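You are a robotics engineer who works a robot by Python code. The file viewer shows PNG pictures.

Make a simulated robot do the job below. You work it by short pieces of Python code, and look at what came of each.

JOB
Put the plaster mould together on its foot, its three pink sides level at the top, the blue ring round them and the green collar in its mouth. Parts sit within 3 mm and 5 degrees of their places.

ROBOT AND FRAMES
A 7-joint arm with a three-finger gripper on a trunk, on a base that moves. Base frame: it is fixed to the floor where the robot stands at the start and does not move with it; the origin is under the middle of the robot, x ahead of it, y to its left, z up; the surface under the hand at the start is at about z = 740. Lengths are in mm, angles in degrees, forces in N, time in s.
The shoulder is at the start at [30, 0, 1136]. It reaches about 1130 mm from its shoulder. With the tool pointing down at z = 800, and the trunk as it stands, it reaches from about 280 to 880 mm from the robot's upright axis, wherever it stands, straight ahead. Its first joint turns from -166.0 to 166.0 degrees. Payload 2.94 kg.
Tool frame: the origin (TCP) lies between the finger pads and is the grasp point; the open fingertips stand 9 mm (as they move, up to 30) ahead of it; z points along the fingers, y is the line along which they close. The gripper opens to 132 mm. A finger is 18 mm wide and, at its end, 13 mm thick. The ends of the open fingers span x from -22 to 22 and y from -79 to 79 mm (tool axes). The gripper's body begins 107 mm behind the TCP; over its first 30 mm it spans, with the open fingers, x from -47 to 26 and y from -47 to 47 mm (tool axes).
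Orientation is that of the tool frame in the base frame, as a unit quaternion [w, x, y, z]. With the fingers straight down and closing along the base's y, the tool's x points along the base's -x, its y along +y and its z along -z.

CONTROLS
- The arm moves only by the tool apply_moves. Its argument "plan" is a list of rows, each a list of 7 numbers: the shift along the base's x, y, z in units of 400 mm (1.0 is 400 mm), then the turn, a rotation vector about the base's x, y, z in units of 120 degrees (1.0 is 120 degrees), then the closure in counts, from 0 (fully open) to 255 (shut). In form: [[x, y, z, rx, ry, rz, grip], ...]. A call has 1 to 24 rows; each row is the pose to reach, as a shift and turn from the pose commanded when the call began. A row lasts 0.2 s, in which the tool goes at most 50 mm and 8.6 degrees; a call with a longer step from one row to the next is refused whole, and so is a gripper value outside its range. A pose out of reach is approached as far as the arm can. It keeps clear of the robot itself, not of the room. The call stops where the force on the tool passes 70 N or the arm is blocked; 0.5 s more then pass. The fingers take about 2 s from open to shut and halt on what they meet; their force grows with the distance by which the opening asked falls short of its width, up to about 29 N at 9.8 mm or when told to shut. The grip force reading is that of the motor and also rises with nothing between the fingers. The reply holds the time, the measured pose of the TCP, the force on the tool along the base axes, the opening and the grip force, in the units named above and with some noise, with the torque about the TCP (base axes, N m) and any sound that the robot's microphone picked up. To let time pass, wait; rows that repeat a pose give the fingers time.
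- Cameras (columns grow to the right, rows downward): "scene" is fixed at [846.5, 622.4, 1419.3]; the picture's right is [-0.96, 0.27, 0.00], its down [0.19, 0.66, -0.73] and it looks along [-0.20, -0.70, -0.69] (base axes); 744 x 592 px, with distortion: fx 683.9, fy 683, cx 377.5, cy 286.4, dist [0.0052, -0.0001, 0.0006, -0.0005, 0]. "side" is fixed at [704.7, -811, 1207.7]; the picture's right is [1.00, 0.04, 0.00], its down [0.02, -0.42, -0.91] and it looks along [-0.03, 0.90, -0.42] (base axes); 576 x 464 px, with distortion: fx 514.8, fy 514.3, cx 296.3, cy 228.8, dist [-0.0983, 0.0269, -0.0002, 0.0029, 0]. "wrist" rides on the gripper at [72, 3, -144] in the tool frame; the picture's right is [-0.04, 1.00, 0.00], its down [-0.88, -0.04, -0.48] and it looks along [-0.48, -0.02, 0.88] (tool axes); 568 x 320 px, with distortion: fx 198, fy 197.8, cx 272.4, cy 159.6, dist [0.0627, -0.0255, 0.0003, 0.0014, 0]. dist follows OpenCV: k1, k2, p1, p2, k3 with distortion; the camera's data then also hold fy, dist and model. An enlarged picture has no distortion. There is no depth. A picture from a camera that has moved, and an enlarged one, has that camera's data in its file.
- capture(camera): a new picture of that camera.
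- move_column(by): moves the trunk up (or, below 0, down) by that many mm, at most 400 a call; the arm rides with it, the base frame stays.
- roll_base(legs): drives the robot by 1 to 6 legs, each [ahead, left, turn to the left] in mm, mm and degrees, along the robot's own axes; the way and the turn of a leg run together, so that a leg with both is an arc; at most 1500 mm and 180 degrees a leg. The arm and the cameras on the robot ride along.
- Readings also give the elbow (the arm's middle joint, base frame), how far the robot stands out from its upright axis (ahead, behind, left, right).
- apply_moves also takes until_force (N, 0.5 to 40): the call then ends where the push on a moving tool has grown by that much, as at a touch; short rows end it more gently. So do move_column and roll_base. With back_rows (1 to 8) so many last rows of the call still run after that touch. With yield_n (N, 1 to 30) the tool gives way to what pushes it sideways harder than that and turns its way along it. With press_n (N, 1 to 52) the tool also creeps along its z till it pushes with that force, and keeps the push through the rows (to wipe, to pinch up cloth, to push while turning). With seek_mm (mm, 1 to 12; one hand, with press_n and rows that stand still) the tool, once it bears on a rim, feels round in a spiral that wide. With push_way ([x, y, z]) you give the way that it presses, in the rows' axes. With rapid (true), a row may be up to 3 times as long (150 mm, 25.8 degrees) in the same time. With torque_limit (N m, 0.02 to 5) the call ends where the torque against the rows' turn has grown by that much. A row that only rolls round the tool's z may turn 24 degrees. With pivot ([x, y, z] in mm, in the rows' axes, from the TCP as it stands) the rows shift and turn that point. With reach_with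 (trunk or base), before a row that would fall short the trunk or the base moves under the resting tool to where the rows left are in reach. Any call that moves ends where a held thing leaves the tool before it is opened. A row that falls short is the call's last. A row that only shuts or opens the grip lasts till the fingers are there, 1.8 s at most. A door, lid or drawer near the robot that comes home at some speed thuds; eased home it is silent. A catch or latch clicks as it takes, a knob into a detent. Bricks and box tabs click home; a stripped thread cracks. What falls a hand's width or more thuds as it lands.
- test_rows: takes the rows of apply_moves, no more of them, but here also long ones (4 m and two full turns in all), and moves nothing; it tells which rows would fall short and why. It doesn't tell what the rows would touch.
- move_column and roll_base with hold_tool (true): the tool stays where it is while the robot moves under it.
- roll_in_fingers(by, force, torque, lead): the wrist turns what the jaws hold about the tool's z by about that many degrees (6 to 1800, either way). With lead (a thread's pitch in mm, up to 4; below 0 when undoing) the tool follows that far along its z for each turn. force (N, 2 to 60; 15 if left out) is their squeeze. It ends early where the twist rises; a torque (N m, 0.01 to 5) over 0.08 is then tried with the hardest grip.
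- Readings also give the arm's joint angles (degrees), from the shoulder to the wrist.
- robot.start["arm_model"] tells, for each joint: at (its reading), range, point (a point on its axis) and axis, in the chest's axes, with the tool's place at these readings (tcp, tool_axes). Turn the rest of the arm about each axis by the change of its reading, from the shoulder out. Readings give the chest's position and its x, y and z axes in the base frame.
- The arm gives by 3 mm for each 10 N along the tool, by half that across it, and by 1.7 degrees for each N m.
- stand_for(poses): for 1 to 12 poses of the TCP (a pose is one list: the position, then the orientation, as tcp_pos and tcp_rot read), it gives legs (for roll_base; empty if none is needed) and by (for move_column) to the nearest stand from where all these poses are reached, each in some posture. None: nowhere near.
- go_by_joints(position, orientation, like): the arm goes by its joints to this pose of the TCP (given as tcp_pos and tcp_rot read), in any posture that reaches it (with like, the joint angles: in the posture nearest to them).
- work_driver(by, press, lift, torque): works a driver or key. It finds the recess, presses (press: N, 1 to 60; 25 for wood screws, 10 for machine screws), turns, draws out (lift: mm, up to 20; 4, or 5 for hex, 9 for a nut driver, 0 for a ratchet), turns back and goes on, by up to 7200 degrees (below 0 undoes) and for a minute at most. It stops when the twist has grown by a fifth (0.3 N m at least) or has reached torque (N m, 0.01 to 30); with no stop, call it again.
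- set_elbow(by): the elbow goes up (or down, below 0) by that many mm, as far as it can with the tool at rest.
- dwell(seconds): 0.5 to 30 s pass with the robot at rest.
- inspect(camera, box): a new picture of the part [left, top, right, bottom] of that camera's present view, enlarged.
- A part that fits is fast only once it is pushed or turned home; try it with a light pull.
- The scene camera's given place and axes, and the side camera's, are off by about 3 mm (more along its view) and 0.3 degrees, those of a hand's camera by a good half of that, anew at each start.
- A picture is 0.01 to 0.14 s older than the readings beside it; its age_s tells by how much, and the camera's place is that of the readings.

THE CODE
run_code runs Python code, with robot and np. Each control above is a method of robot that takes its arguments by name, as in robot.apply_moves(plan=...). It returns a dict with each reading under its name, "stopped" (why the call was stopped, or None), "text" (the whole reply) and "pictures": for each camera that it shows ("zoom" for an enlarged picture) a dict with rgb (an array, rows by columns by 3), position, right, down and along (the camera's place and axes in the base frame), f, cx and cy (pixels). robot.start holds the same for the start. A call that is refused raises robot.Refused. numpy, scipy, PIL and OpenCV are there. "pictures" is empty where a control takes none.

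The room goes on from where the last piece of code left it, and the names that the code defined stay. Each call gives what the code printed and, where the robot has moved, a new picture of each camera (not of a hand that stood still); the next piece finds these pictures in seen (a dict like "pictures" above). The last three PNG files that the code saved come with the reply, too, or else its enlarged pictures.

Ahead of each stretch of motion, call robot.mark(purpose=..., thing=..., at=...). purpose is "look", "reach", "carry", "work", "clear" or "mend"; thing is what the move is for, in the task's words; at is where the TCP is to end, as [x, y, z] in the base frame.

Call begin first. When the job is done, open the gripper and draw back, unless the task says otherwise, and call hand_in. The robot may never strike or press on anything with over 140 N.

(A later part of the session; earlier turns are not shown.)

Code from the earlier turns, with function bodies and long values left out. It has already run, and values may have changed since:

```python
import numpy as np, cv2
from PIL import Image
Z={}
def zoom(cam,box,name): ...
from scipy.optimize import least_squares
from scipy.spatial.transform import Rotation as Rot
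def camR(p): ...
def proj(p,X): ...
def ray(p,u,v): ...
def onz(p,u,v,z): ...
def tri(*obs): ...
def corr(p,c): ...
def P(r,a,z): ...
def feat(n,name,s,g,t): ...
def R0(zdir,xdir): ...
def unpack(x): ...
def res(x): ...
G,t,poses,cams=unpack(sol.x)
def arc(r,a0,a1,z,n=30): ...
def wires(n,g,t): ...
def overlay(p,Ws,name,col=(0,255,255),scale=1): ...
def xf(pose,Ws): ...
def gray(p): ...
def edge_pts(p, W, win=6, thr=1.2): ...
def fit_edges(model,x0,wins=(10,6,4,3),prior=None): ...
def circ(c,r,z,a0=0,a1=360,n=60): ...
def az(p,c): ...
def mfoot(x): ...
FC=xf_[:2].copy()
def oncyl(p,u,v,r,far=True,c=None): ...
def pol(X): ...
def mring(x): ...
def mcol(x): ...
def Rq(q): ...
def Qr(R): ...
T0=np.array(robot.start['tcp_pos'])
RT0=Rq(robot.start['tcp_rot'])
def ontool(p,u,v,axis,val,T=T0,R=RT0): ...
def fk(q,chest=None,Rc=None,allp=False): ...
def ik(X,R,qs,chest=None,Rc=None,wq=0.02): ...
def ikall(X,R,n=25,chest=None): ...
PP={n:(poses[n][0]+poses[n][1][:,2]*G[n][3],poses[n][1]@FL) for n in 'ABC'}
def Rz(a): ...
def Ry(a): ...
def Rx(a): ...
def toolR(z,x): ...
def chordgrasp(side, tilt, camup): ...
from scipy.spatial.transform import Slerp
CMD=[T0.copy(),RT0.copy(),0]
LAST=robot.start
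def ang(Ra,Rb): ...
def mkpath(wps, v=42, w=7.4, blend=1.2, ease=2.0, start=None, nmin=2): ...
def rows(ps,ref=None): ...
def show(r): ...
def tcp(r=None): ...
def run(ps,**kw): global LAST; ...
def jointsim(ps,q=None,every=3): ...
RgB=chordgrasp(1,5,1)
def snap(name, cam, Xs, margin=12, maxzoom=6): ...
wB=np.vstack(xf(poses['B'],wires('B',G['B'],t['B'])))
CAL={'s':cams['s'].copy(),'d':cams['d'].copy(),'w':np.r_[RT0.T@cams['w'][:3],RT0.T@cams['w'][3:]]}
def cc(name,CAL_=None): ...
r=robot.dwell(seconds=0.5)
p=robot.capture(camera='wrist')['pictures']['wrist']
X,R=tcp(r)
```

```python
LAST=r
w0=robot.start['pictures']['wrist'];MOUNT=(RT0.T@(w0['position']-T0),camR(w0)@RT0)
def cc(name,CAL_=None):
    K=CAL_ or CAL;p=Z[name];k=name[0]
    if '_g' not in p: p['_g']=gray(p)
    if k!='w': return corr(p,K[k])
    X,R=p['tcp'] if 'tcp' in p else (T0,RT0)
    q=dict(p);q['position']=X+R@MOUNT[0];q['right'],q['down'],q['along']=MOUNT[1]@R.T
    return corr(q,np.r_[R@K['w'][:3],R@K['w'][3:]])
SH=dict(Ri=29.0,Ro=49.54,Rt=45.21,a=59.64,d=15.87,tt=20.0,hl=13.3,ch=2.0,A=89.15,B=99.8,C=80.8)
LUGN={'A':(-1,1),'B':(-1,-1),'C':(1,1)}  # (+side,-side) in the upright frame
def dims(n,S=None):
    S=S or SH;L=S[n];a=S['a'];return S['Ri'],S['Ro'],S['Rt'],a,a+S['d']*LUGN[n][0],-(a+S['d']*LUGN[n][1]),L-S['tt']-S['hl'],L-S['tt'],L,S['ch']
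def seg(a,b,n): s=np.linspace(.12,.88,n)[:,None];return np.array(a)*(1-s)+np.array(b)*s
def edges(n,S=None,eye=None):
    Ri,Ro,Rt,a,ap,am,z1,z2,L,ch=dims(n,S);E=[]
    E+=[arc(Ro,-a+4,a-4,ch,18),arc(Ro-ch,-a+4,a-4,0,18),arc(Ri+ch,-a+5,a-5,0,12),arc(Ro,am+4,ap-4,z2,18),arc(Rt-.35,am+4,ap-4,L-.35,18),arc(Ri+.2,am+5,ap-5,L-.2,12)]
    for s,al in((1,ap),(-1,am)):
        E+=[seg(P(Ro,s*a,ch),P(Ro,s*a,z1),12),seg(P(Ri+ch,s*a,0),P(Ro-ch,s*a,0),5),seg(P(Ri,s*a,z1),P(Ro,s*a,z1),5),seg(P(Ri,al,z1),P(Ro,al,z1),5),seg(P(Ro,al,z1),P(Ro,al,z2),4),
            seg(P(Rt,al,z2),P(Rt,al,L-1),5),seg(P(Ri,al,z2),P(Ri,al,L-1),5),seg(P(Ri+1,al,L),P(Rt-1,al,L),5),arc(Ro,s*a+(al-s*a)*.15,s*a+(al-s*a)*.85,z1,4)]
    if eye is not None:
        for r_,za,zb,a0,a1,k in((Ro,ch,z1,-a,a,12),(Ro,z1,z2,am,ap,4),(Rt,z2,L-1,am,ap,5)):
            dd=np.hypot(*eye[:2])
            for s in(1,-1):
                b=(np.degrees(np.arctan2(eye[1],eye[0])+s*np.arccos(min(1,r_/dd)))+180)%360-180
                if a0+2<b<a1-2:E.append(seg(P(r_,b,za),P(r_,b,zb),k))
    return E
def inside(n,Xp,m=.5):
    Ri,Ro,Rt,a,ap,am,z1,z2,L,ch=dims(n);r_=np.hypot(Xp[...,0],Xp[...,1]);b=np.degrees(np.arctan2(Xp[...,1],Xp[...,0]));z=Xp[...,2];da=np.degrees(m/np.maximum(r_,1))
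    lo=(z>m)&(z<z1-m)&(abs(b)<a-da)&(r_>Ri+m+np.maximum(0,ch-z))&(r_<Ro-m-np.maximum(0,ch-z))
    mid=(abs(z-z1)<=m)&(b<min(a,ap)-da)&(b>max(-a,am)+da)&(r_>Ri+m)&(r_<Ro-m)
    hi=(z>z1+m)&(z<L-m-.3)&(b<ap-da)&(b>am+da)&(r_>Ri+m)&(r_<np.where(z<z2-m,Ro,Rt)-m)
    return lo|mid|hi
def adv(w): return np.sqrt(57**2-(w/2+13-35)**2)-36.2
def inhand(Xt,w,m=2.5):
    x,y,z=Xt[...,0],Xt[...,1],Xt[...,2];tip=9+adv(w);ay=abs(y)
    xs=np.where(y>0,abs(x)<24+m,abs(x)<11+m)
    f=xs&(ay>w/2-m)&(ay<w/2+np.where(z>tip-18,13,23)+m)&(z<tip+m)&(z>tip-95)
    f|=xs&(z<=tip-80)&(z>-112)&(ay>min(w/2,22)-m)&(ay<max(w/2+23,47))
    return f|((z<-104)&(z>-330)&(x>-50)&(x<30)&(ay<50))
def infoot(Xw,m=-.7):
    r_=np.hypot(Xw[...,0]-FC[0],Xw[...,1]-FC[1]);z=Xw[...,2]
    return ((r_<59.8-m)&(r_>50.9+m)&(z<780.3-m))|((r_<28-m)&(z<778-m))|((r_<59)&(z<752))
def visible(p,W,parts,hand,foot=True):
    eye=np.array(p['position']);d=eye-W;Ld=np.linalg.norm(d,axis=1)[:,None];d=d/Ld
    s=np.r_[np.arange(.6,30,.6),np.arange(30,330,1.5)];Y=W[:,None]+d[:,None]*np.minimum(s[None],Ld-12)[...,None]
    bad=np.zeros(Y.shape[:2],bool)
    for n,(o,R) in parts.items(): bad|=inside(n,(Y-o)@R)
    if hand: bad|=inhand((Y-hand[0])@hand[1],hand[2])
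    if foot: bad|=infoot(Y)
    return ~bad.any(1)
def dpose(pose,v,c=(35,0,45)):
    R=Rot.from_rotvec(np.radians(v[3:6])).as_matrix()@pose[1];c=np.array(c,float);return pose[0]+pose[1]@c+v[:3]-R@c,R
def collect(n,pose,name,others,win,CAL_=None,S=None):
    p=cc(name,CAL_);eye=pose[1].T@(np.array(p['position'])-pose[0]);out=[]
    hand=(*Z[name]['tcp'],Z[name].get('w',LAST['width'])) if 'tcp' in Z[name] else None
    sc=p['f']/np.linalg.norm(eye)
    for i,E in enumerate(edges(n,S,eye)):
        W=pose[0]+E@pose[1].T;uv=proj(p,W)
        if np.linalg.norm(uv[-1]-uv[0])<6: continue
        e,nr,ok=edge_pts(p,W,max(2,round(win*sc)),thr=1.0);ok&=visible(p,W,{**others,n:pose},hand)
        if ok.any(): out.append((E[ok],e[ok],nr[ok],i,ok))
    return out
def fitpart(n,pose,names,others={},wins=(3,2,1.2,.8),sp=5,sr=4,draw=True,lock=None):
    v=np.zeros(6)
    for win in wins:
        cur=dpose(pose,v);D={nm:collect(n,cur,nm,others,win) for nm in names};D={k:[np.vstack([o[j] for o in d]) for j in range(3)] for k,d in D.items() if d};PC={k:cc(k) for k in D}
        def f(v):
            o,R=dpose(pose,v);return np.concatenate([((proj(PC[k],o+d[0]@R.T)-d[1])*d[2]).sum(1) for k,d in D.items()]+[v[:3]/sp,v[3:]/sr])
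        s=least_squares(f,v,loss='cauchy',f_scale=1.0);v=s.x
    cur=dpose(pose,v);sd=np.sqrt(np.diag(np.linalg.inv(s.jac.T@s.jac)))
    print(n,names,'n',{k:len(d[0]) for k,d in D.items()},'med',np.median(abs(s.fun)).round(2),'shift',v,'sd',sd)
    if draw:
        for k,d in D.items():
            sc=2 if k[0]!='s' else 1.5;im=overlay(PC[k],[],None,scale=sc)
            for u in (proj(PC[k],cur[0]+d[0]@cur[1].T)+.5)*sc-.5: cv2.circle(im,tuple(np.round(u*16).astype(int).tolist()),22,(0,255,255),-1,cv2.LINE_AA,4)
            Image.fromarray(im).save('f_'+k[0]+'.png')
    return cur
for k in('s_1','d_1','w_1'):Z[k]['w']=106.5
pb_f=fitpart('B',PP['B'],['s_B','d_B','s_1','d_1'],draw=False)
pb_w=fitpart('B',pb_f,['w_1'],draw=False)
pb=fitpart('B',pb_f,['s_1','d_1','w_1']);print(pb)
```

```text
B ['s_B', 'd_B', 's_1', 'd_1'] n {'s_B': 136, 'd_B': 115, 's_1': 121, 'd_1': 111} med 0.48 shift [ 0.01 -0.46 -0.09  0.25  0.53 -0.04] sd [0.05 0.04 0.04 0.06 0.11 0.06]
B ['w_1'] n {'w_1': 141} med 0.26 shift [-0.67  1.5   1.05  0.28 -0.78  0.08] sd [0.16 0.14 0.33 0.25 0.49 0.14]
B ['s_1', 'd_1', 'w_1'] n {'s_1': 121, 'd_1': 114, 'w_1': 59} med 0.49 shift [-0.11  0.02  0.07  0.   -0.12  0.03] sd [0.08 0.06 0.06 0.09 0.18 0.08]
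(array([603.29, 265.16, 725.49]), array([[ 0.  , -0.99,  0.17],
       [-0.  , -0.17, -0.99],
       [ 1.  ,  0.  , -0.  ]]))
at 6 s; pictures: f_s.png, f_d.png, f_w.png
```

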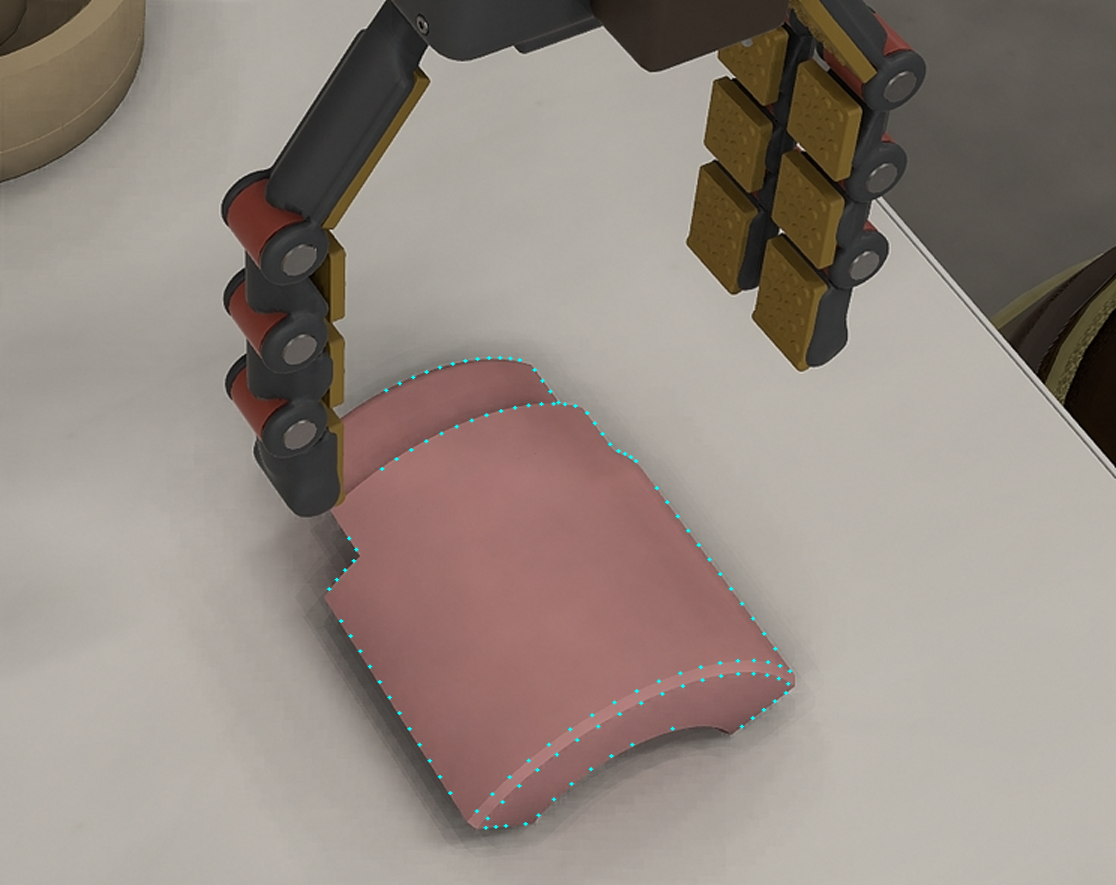

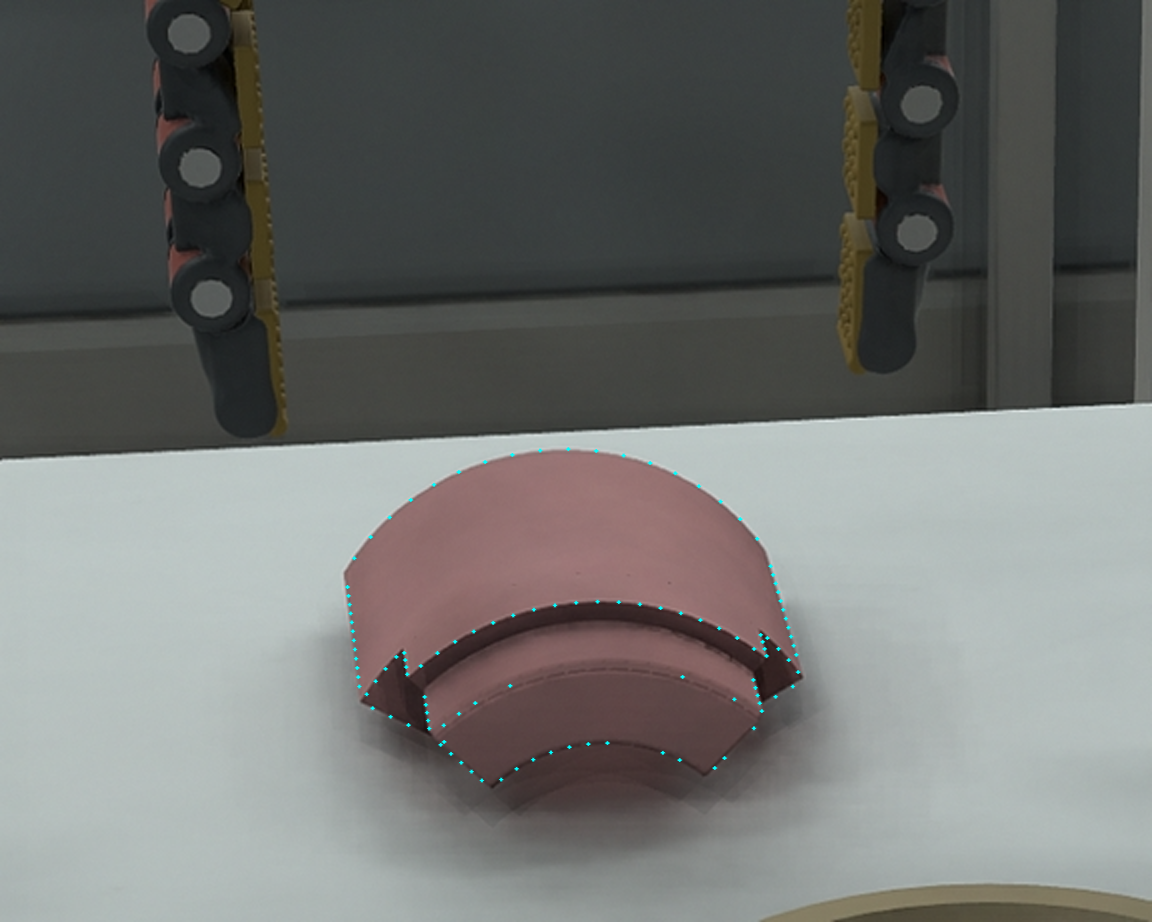

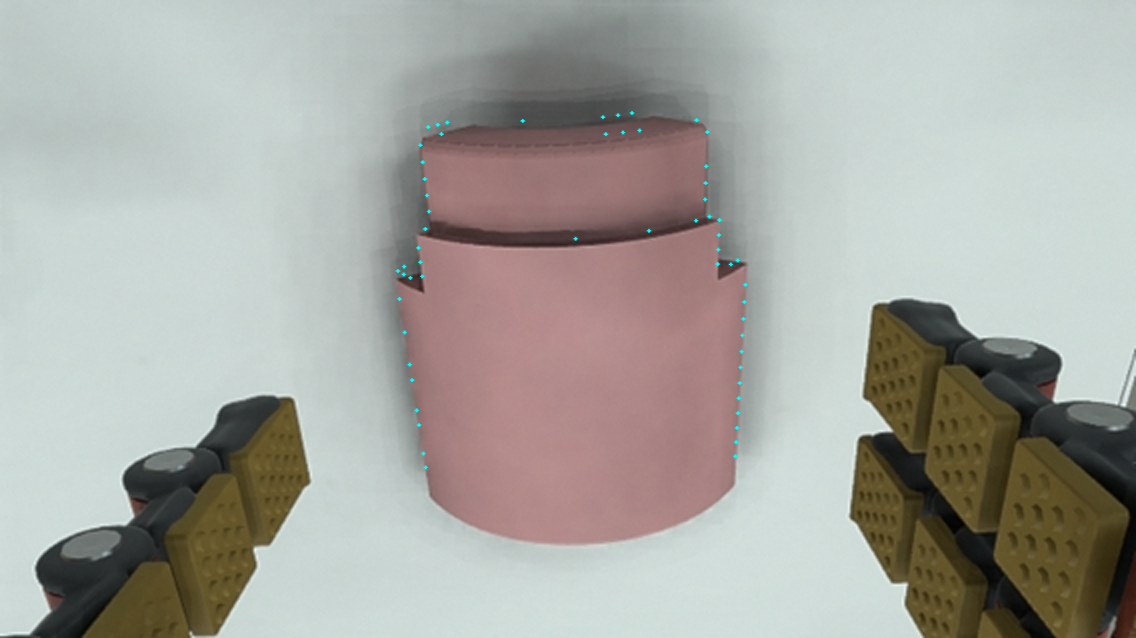

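```python
def cmdfor(X,R):
    # the command that brings the reading to X,R, given the present lag of the reading behind the command
    x,r=tcp();return np.array(X,float)+(CMD[0]-x),R@r.T@CMD[1]
tgB=np.array([43.4,0,58.0]);gB=(pb[0]+pb[1]@tgB+[-.2,.4,0],pb[1]@RgB);print(gB[0])
Xc,Rc_=cmdfor(*gB)
robot.mark(purpose='reach',thing='longest pink side',at=[float(a) for a in gB[0]])
r=run(mkpath([(Xc+[0,0,10],Rc_,62,.5),(Xc,Rc_,66,.15)],blend=.8))
print(tcp()[0]-gB[0])
if not r['stopped'] and abs(tcp()[0][2]-gB[0][2])<1.2 and r['wrist_force'][2]<3:
    r=run([(CMD[0],CMD[1],255)])
def snaps(tag,Xs,cams_=('scene','side','wrist'),margin=8):
    out=[]
    for c in cams_:
        n={'scene':'s','side':'d','wrist':'w'}[c]+'_'+tag;z=snap(n,c,Xs,margin);z['w']=LAST['width'];out.append(n)
    return out
X,R=tcp();tips=X+np.array([[22,60,30],[-22,60,30],[9,-60,30],[-9,-60,30],[22,60,-10],[9,-60,-10]])@R.T
nm=snaps('2',np.vstack([wB,tips]))
```

```text
[612.92 208.35 768.83]
{'stopped': None, 'clock': 7.4, 'tcp_pos': [611.0, 209.8, 767.7], 'wrist_force': [-0.1, -0.2, 0.1], 'ft_torque': [0.01, 0.01, -0.01], 'width': 98.7, 'gripper_force': 0.0, 'joint angles': [-17.5, 35.9, 31.5, 80.3, 9.8, 32.0, -90.5]}
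off cmd [-3.8   0.22  1.45] [0.2  0.08 0.03]
[-1.92  1.45 -1.13]
{'stopped': None, 'clock': 8.9, 'tcp_pos': [611.3, 209.1, 767.7], 'wrist_force': [0.4, -0.6, 0.7], 'ft_torque': [-0.04, 0.06, 0.0], 'width': 85.5, 'gripper_force': 28.3, 'joint angles': [-17.5, 35.7, 31.5, 80.4, 9.5, 31.9, -90.2]}
off cmd [-3.5  -0.48  1.45] [ 0.13 -0.01  0.03]
at 9 s; pictures: scene, wrist, side, s_2.png, d_2.png, w_2.png
```

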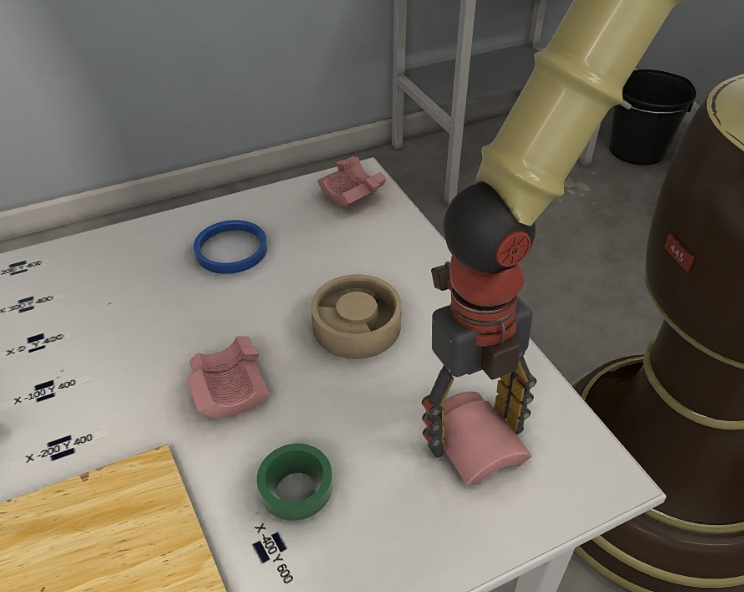

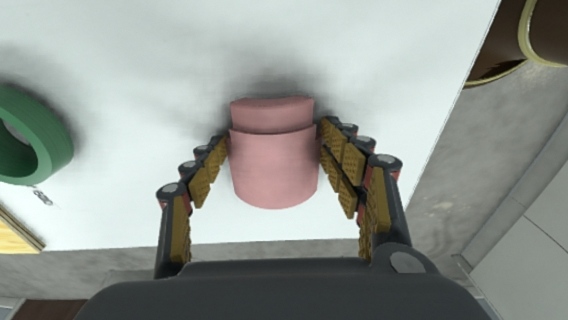

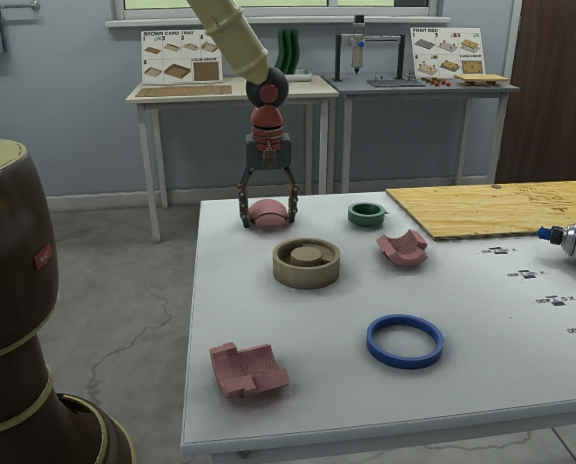

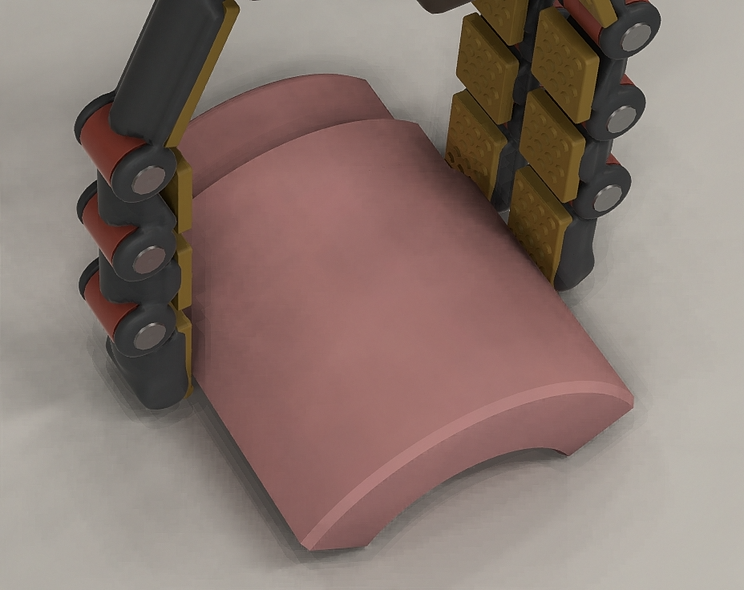

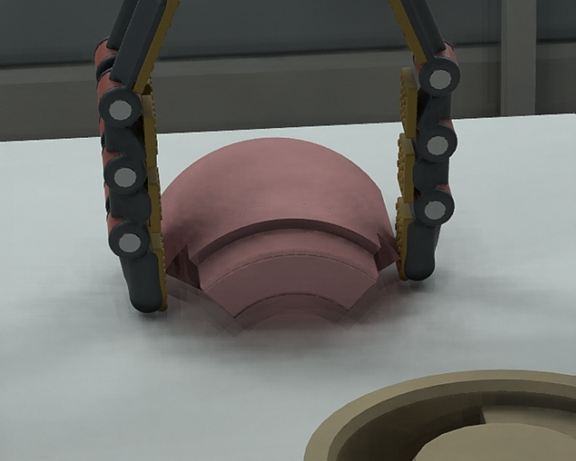

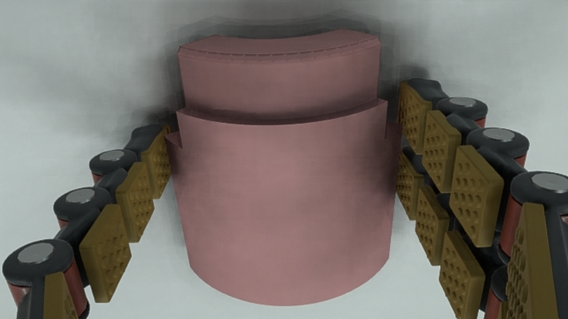

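```python
pbw=fitpart('B',pb,['w_2'],draw=True)
pb2=fitpart('B',pb,['s_2','d_2'])
def rel(pose,hand): return hand[1].T@(pose[0]-hand[0]),hand[1].T@pose[1]
def comp(hand,rl): return hand[0]+hand[1]@rl[0],hand[1]@rl[1]
def handfor(pose,rl): R=pose[1]@rl[1].T;return pose[0]-R@rl[0],R
HB=rel(pb2,tcp());HBw=rel(pbw,tcp());print(HB,HBw[0]);print('tcp in part',-HB[1].T@HB[0],-HBw[1].T@HBw[0])
print('cam in tool',tcp()[1].T@(Z['w_2']['position']-tcp()[0]))
hov=handfor((np.r_[FC,792],Rz(161.5)),HB);print(hov[0])
p2=mkpath([(CMD[0]+[0,0,55],CMD[1],255,.6),(hov[0]+[-12,25,50],hov[1],255,.9),(hov[0],hov[1],255,.4)])
print(len(p2));q=jointsim(p2,None,2);print(robot.test_rows(plan=rows(p2[:24]))['text'])
for X,R,g in p2:
    o,Rp=comp((X,R),HB);W=o+np.vstack(edges('B'))@Rp.T;print(round(W[:,2].min()),round(np.hypot(*(W[:,:2]-FC).T).min()),end=' | ')
```

```text
B ['w_2'] n {'w_2': 81} med 0.38 shift [-0.89 -1.32  2.36  3.28  0.38 -0.38] sd [0.2  0.14 0.24 0.26 0.63 0.22]
B ['s_2', 'd_2'] n {'s_2': 77, 'd_2': 85} med 0.42 shift [-0.69 -0.12  0.06  0.07 -0.06 -0.11] sd [0.07 0.07 0.06 0.09 0.16 0.07]
(array([-52.71,  -1.04,  46.94]), array([[-0.09, -0.  ,  1.  ],
       [ 0.  ,  1.  ,  0.  ],
       [-1.  ,  0.  , -0.09]])) [-53.89  -0.9   42.12]
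tcp in part [42.23  0.86 56.56] [40.5   0.41 55.12]
cam in tool [  72.05    2.95 -144.01]
[657.42  10.57 848.56]
24
0 [615. 210. 772.] [-17.  37.  31.  79.   9.  33. -90.] dq 1 err 0.0
2 [615. 208. 808.] [-18.  33.  30.  81.   7.  35. -88.] dq 2 err 0.0
4 [618. 192. 829.] [-20.  29.  31.  84.  -7.  32. -79.] dq 9 err 0.0
6 [622. 170. 839.] [-22.  24.  37.  86. -31.  29. -62.] dq 13 err 0.0
8 [626. 149. 848.] [-24.  17.  47.  84. -56.  30. -45.] dq 12 err 0.0
10 [629. 127. 858.] [-26.  10.  58.  81. -77.  35. -30.] dq 10 err 0.0
12 [633. 105. 868.] [-27.   6.  67.  80. -96.  42. -20.] dq 9 err 0.0
14 [637.  83. 877.] [ -26.    3.   74.   79. -111.   51.  -13.] dq 8 err 0.0
16 [641.  61. 887.] [ -24.    3.   80.   78. -126.   61.   -9.] dq 7 err 0.0
18 [645.  40. 894.] [ -20.    5.   85.   76. -138.   72.   -8.] dq 6 err 0.0
20 [651.  24. 874.] [ -16.    9.   86.   72. -144.   75.   -7.] dq 2 err 0.0
22 [657.  12. 852.] [ -14.   13.   87.   69. -146.   76.   -6.] dq 2 err 0.0
23 [657.  11. 849.] [ -14.   14.   87.   68. -146.   76.   -6.] dq 1 err 0.0
every row is in reach
745 180 | 760 180 | 782 178 | 793 173 | 794 163 | 793 152 | 792 142 | 792 131 | 793 120 | 794 109 | 796 98 | 799 89 | 802 79 | 807 71 | 812 64 | 817 57 | 824 50 | 831 44 | 836 38 | 831 33 | 818 31 | 804 30 | 795 29 | 792 29 |
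at 9 s; pictures: scene, wrist, side, f_w.png, f_s.png, f_d.png
```

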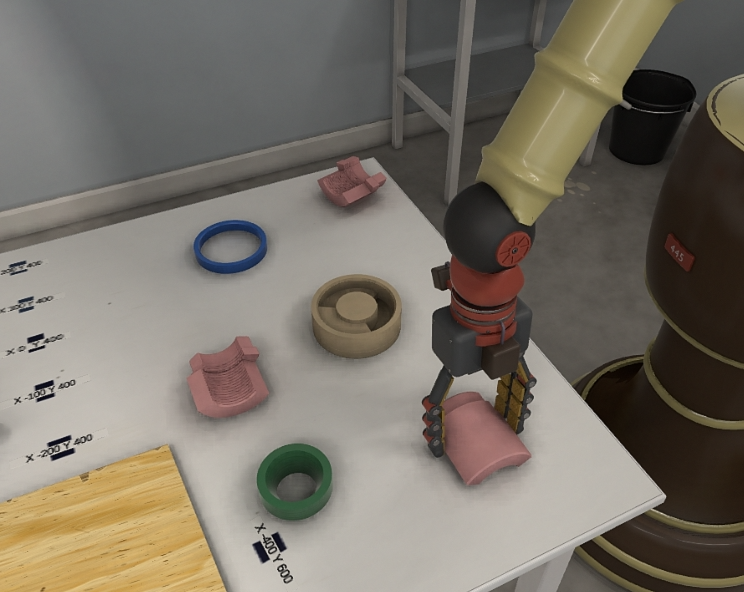

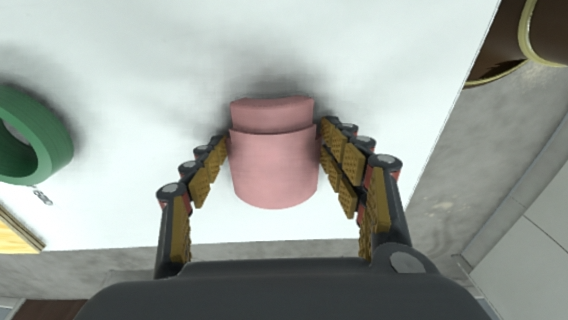

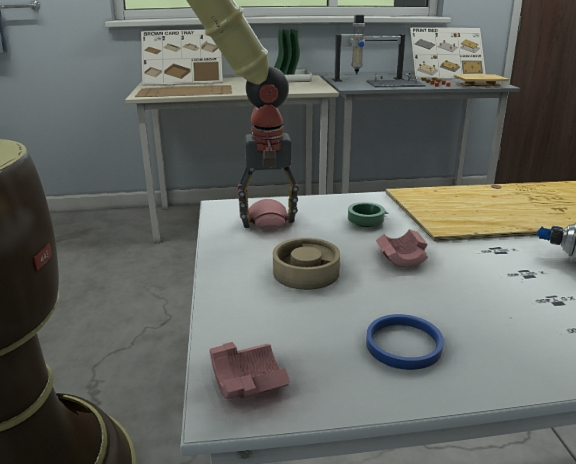

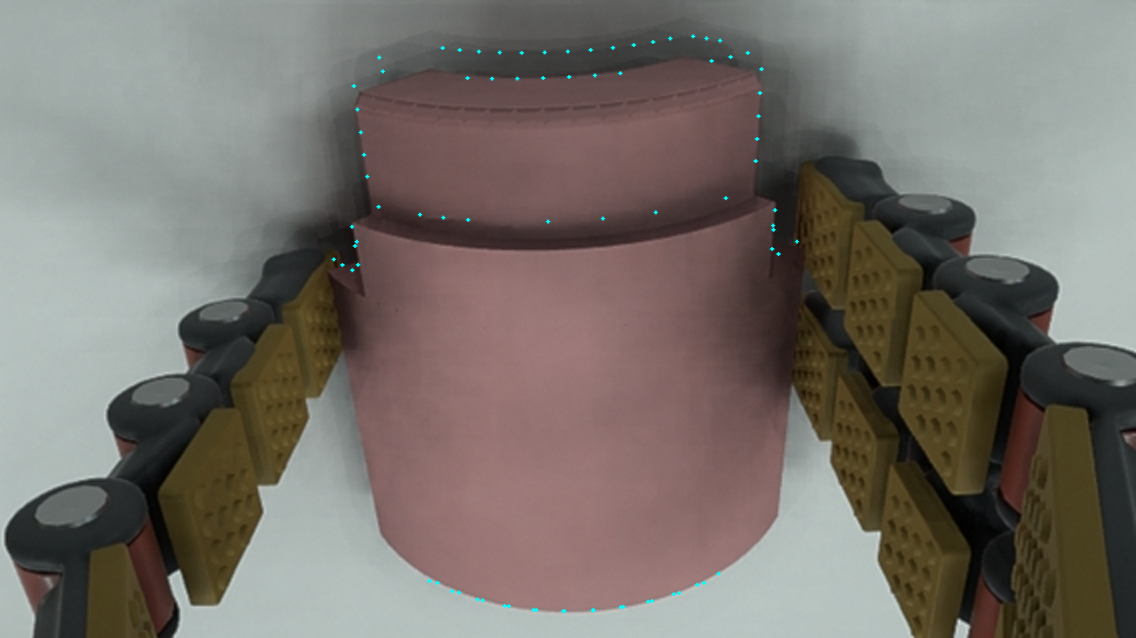

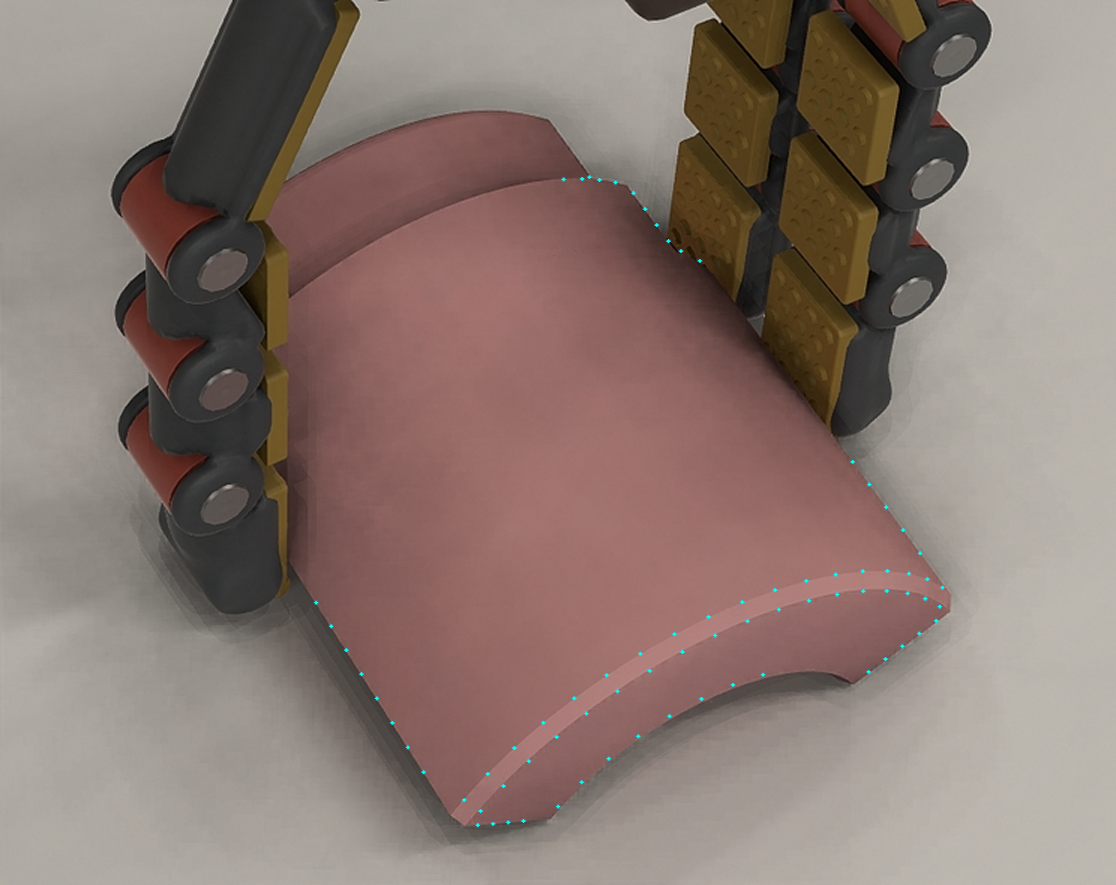

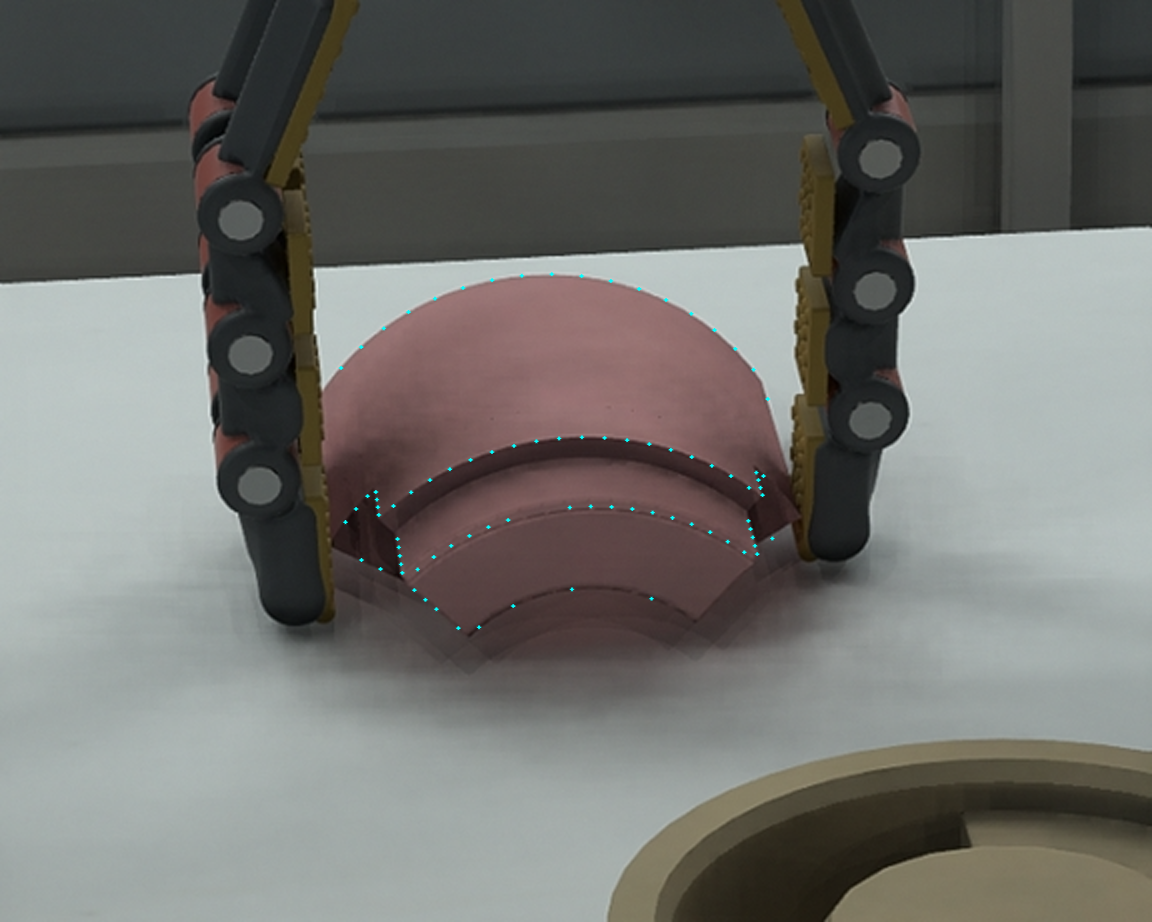

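```python
robot.mark(purpose='carry',thing='longest pink side',at=[float(a) for a in handfor((np.r_[FC,752],Rz(160)),HB)[0]])
r=run(p2)
def partpts(n,pose): return pose[0]+np.vstack(edges(n))@pose[1].T
footpts=np.vstack([circ(FC,60,780),circ(FC,60,740)])
nm=snaps('3',np.vstack([partpts('B',comp(tcp(),HB)),footpts]))
print('cam in tool',tcp()[1].T@(Z['w_3']['position']-tcp()[0]))
```

```text
clock: 10.8
tcp_pos: [618.9, 179.8, 833.5]
tcp_rot: [-0.005, 0.805, -0.586, 0.089]
wrist_force: [-0.5, 0.2, 0.2]
ft_torque: [-0.02, -0.02, 0.0]
width: 14.2
gripper_force: 2.4
joint angles: [-20.6, 26.4, 31.6, 87.6, -17.2, 29.0, -72.7]
elbow: [323.3, 107.9, 1416.1]
joints allow a turn about the tool's z of: [250.0, -100.0]
trunk travel left (down, up): [-200.0, 340.0]
robot x, y, heading: [1.0, -0.9, -0.0]
stands out: [653.0, 270.0, 279.0, 270.0]
chest position: [7.8, 2.6, 1134.9]
chest axes: [[1.0, 0.0001, -0.0062], [-0.0001, 1.0, -0.0026], [0.0062, 0.0026, 1.0]]
stopped in row 8: the held thing left the tool; the commanded pose is now the measured one
cam in tool [  70.94    4.11 -146.64]
at 11 s; pictures: scene, wrist, side, s_3.png, d_3.png, w_3.png
```

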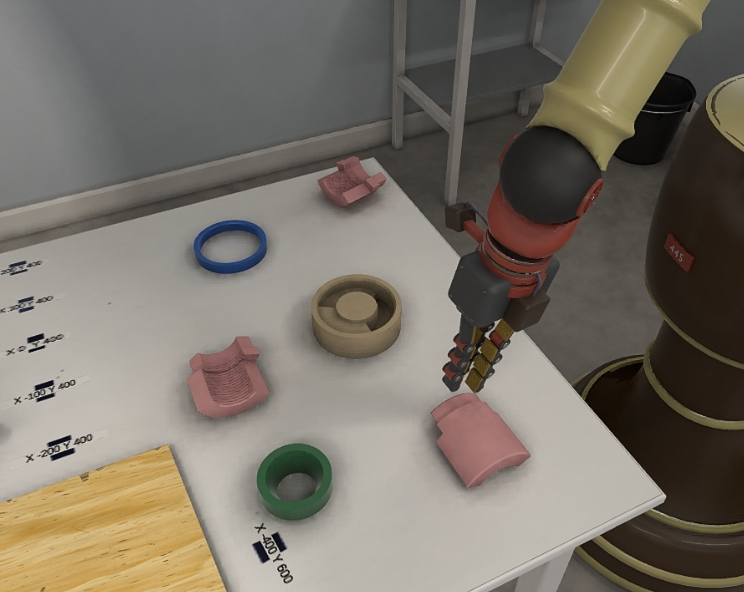

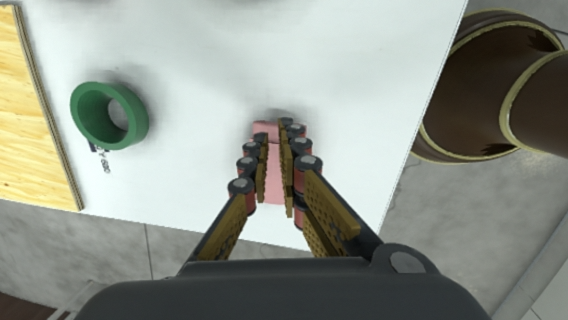

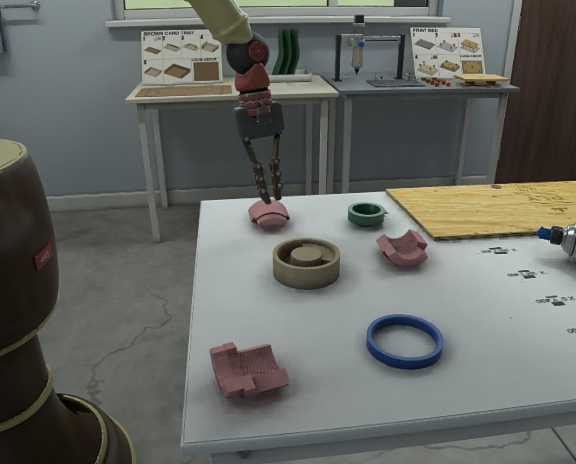

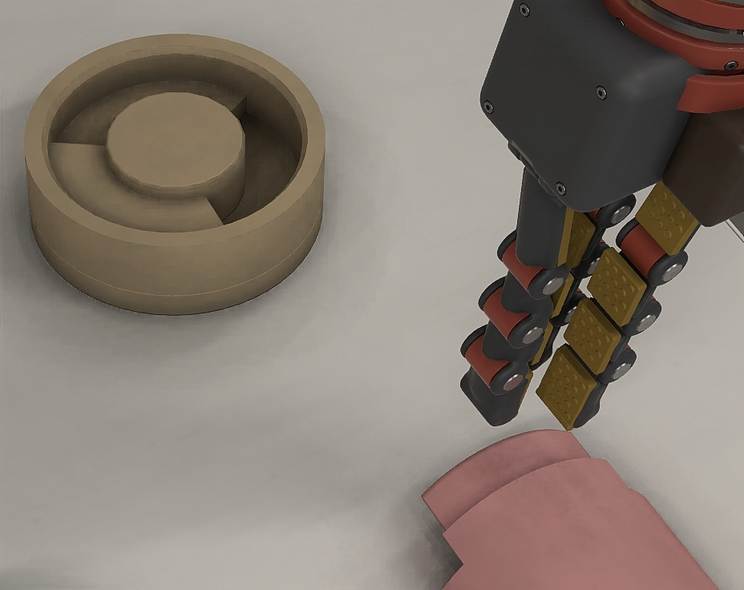

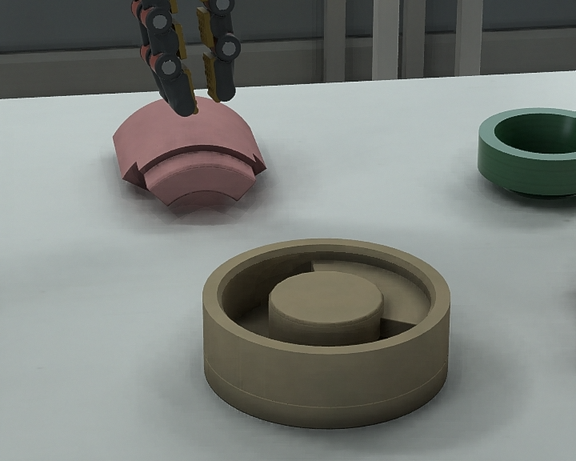

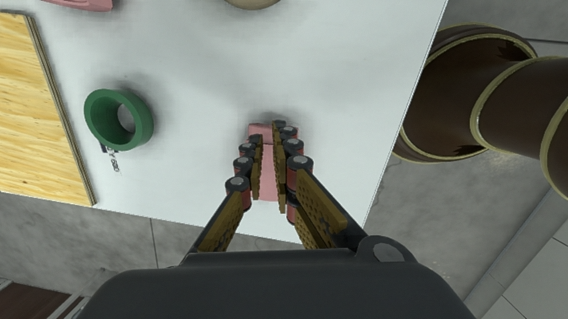

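```python
nm=snaps('4',wB,('scene','side'))
pb4=fitpart('B',pb2,nm,draw=False);print(pb4)
a=cv2.resize(Z['d_2']['rgb'][190:330,90:230],None,fx=4,fy=4,interpolation=cv2.INTER_CUBIC);b=cv2.resize(Z['d_2']['rgb'][170:310,330:470],None,fx=4,fy=4,interpolation=cv2.INTER_CUBIC)
Image.fromarray((255*(np.hstack([a,b])/255.)**.6).astype(np.uint8)).save('o1.png')
X,R=tcp();z=snap('s_tips','scene',X+np.array([[22,20,30],[-22,20,30],[9,-20,30],[-9,-20,-20]])@R.T)
z=snap('d_tips','side',X+np.array([[22,20,30],[-22,20,30],[9,-20,30],[-9,-20,-20]])@R.T)
```

```text
B ['s_4', 'd_4'] n {'s_4': 129, 'd_4': 111} med 0.55 shift [ 2.18  1.15 -0.21 -0.12  0.28  2.39] sd [0.06 0.06 0.06 0.09 0.12 0.07]
(array([602.89, 265.82, 725.33]), array([[ 0.01, -0.98,  0.21],
       [ 0.  , -0.21, -0.98],
       [ 1.  ,  0.01, -0.  ]]))
at 11 s; pictures: o1.png, s_tips.png, d_tips.png
```

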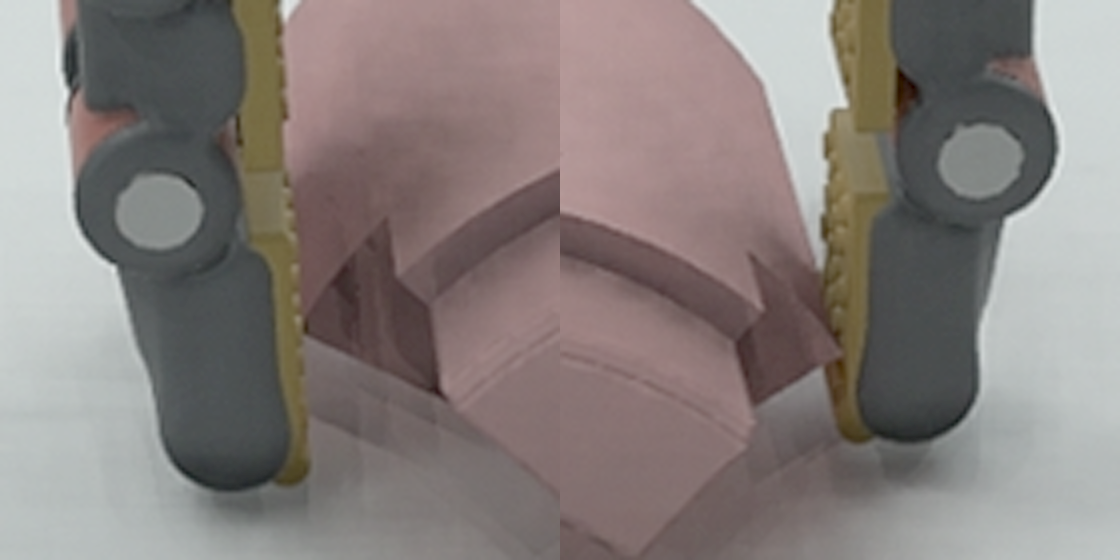

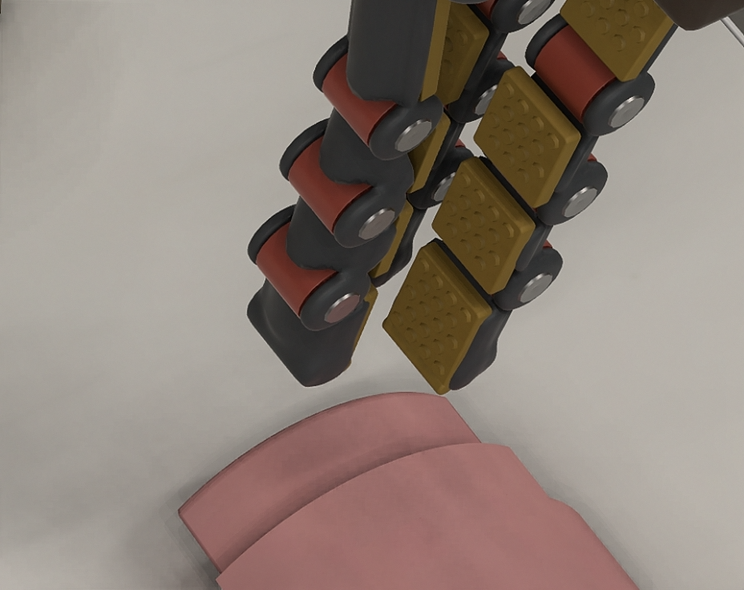

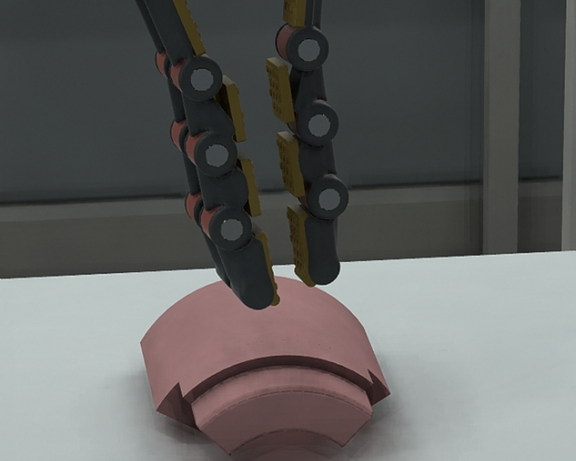

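```python
def level(pose,xdir):
    z=pose[1][:,2].copy();z[2]=0;return pose[0],R0(z,[0,0,xdir])
pb=level(pb4,1)
RgB=chordgrasp(1,0,1);gB=(pb[0]+pb[1]@np.array([42,0,54.5]),pb[1]@RgB);print(gB[0])
off=np.array([2.6,0.3,-1.5])
robot.mark(purpose='mend',thing='longest pink side',at=[float(a) for a in gB[0]])
ps=mkpath([(CMD[0]*.5+.5*(gB[0]+[0,0,60]),Slerp([0,1],Rot.from_matrix([CMD[1],gB[1]]))(.5).as_matrix(),68,.3),(gB[0]+off+[0,0,48],gB[1],68,.4),(gB[0]+off+[0,0,22],gB[1],68,.4),(gB[0]+off+[0,0,3],gB[1],68,.25)],blend=.8)
ps=[(a,b,68) for a,b,c in ps];print(len(ps),[round(p[0][2]) for p in ps])
r=run(ps);print(tcp()[0]-gB[0])
```

```text
[614.11 212.49 767.33]
10 [833, 832, 831, 827, 819, 808, 793, 781, 772, 769]
{'stopped': None, 'clock': 13.5, 'tcp_pos': [617.2, 212.8, 770.7], 'wrist_force': [-0.1, 0.8, -0.7], 'ft_torque': [0.0, -0.04, -0.01], 'width': 96.4, 'gripper_force': 0.8, 'joint angles': [-20.0, 37.3, 29.5, 79.7, -0.1, 33.6, -81.9]}
off cmd [0.49 0.01 1.87] [-0.28  0.38 -0.11]
[3.09 0.31 3.37]
at 14 s; pictures: scene, wrist, side
```

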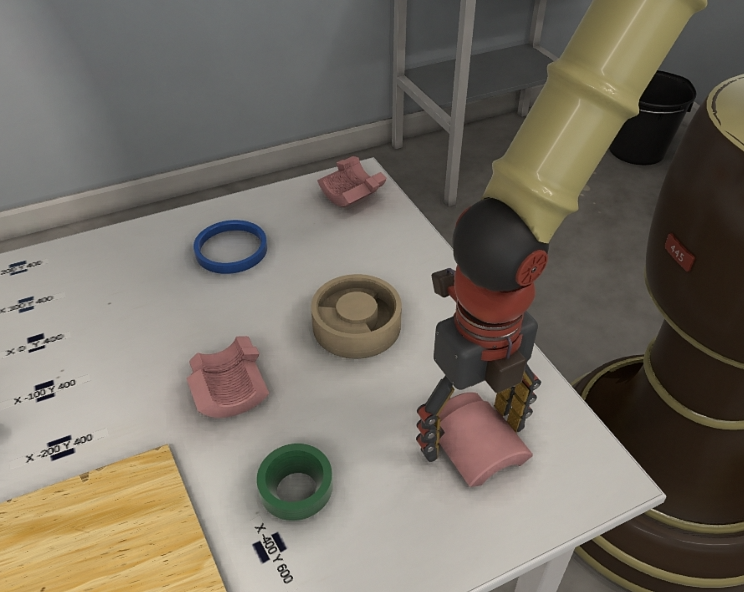

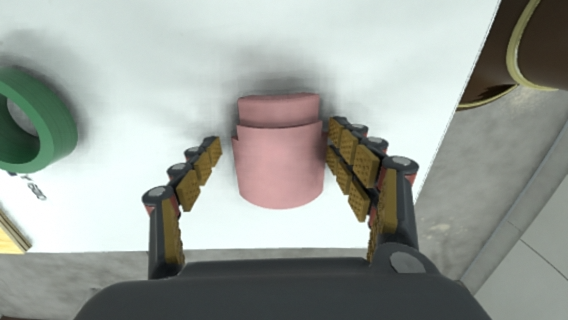

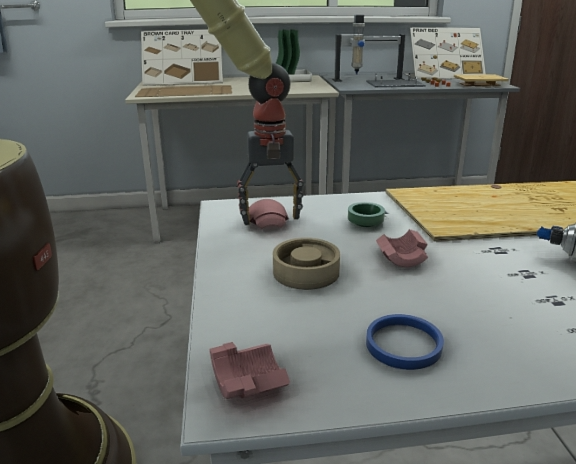

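```python
Xc,Rc_=cmdfor(*gB)
ps=[(Xc+[0,0,dz],Rc_,68) for dz in(0,-1.5,-3,-4,-5,-6,-7,-8)]
r=run(ps,until_force=2.0)
X,R=tcp();print(X-gB[0],np.degrees(Rot.from_matrix(R@gB[1].T).as_rotvec()))
tips=X+np.array([[22,60,30],[-22,60,30],[9,-60,30],[-9,-60,30],[22,60,-10],[9,-60,-10]])@R.T
nm=snaps('5',np.vstack([wB,tips]))
```

```text
clock: 15.1
tcp_pos: [612.1, 213.3, 763.5]
tcp_rot: [-0.002, 0.777, -0.63, 0.001]
wrist_force: [-0.7, -0.3, -0.2]
ft_torque: [0.03, 0.02, -0.01]
width: 96.4
gripper_force: 0.4
joint angles: [-20.0, 36.9, 30.4, 80.5, 0.0, 31.6, -81.9]
elbow: [365.2, 121.9, 1362.0]
joints allow a turn about the tool's z of: [250.0, -90.0]
trunk travel left (down, up): [-200.0, 340.0]
robot x, y, heading: [1.0, -0.9, -0.0]
stands out: [681.0, 270.0, 279.0, 270.0]
chest position: [6.8, 2.9, 1135.6]
chest axes: [[1.0, 0.0, -0.0054], [0.0, 1.0, -0.0027], [0.0054, 0.0027, 1.0]]
stopped in row 5: the force on the tool changed by as much as was asked; the commanded pose now lies on the row's line, as far along as the tool got
[-2.01  0.81 -3.83] [ 0.11 -0.23  0.05]
at 15 s; pictures: scene, wrist, side, s_5.png, d_5.png, w_5.png
```

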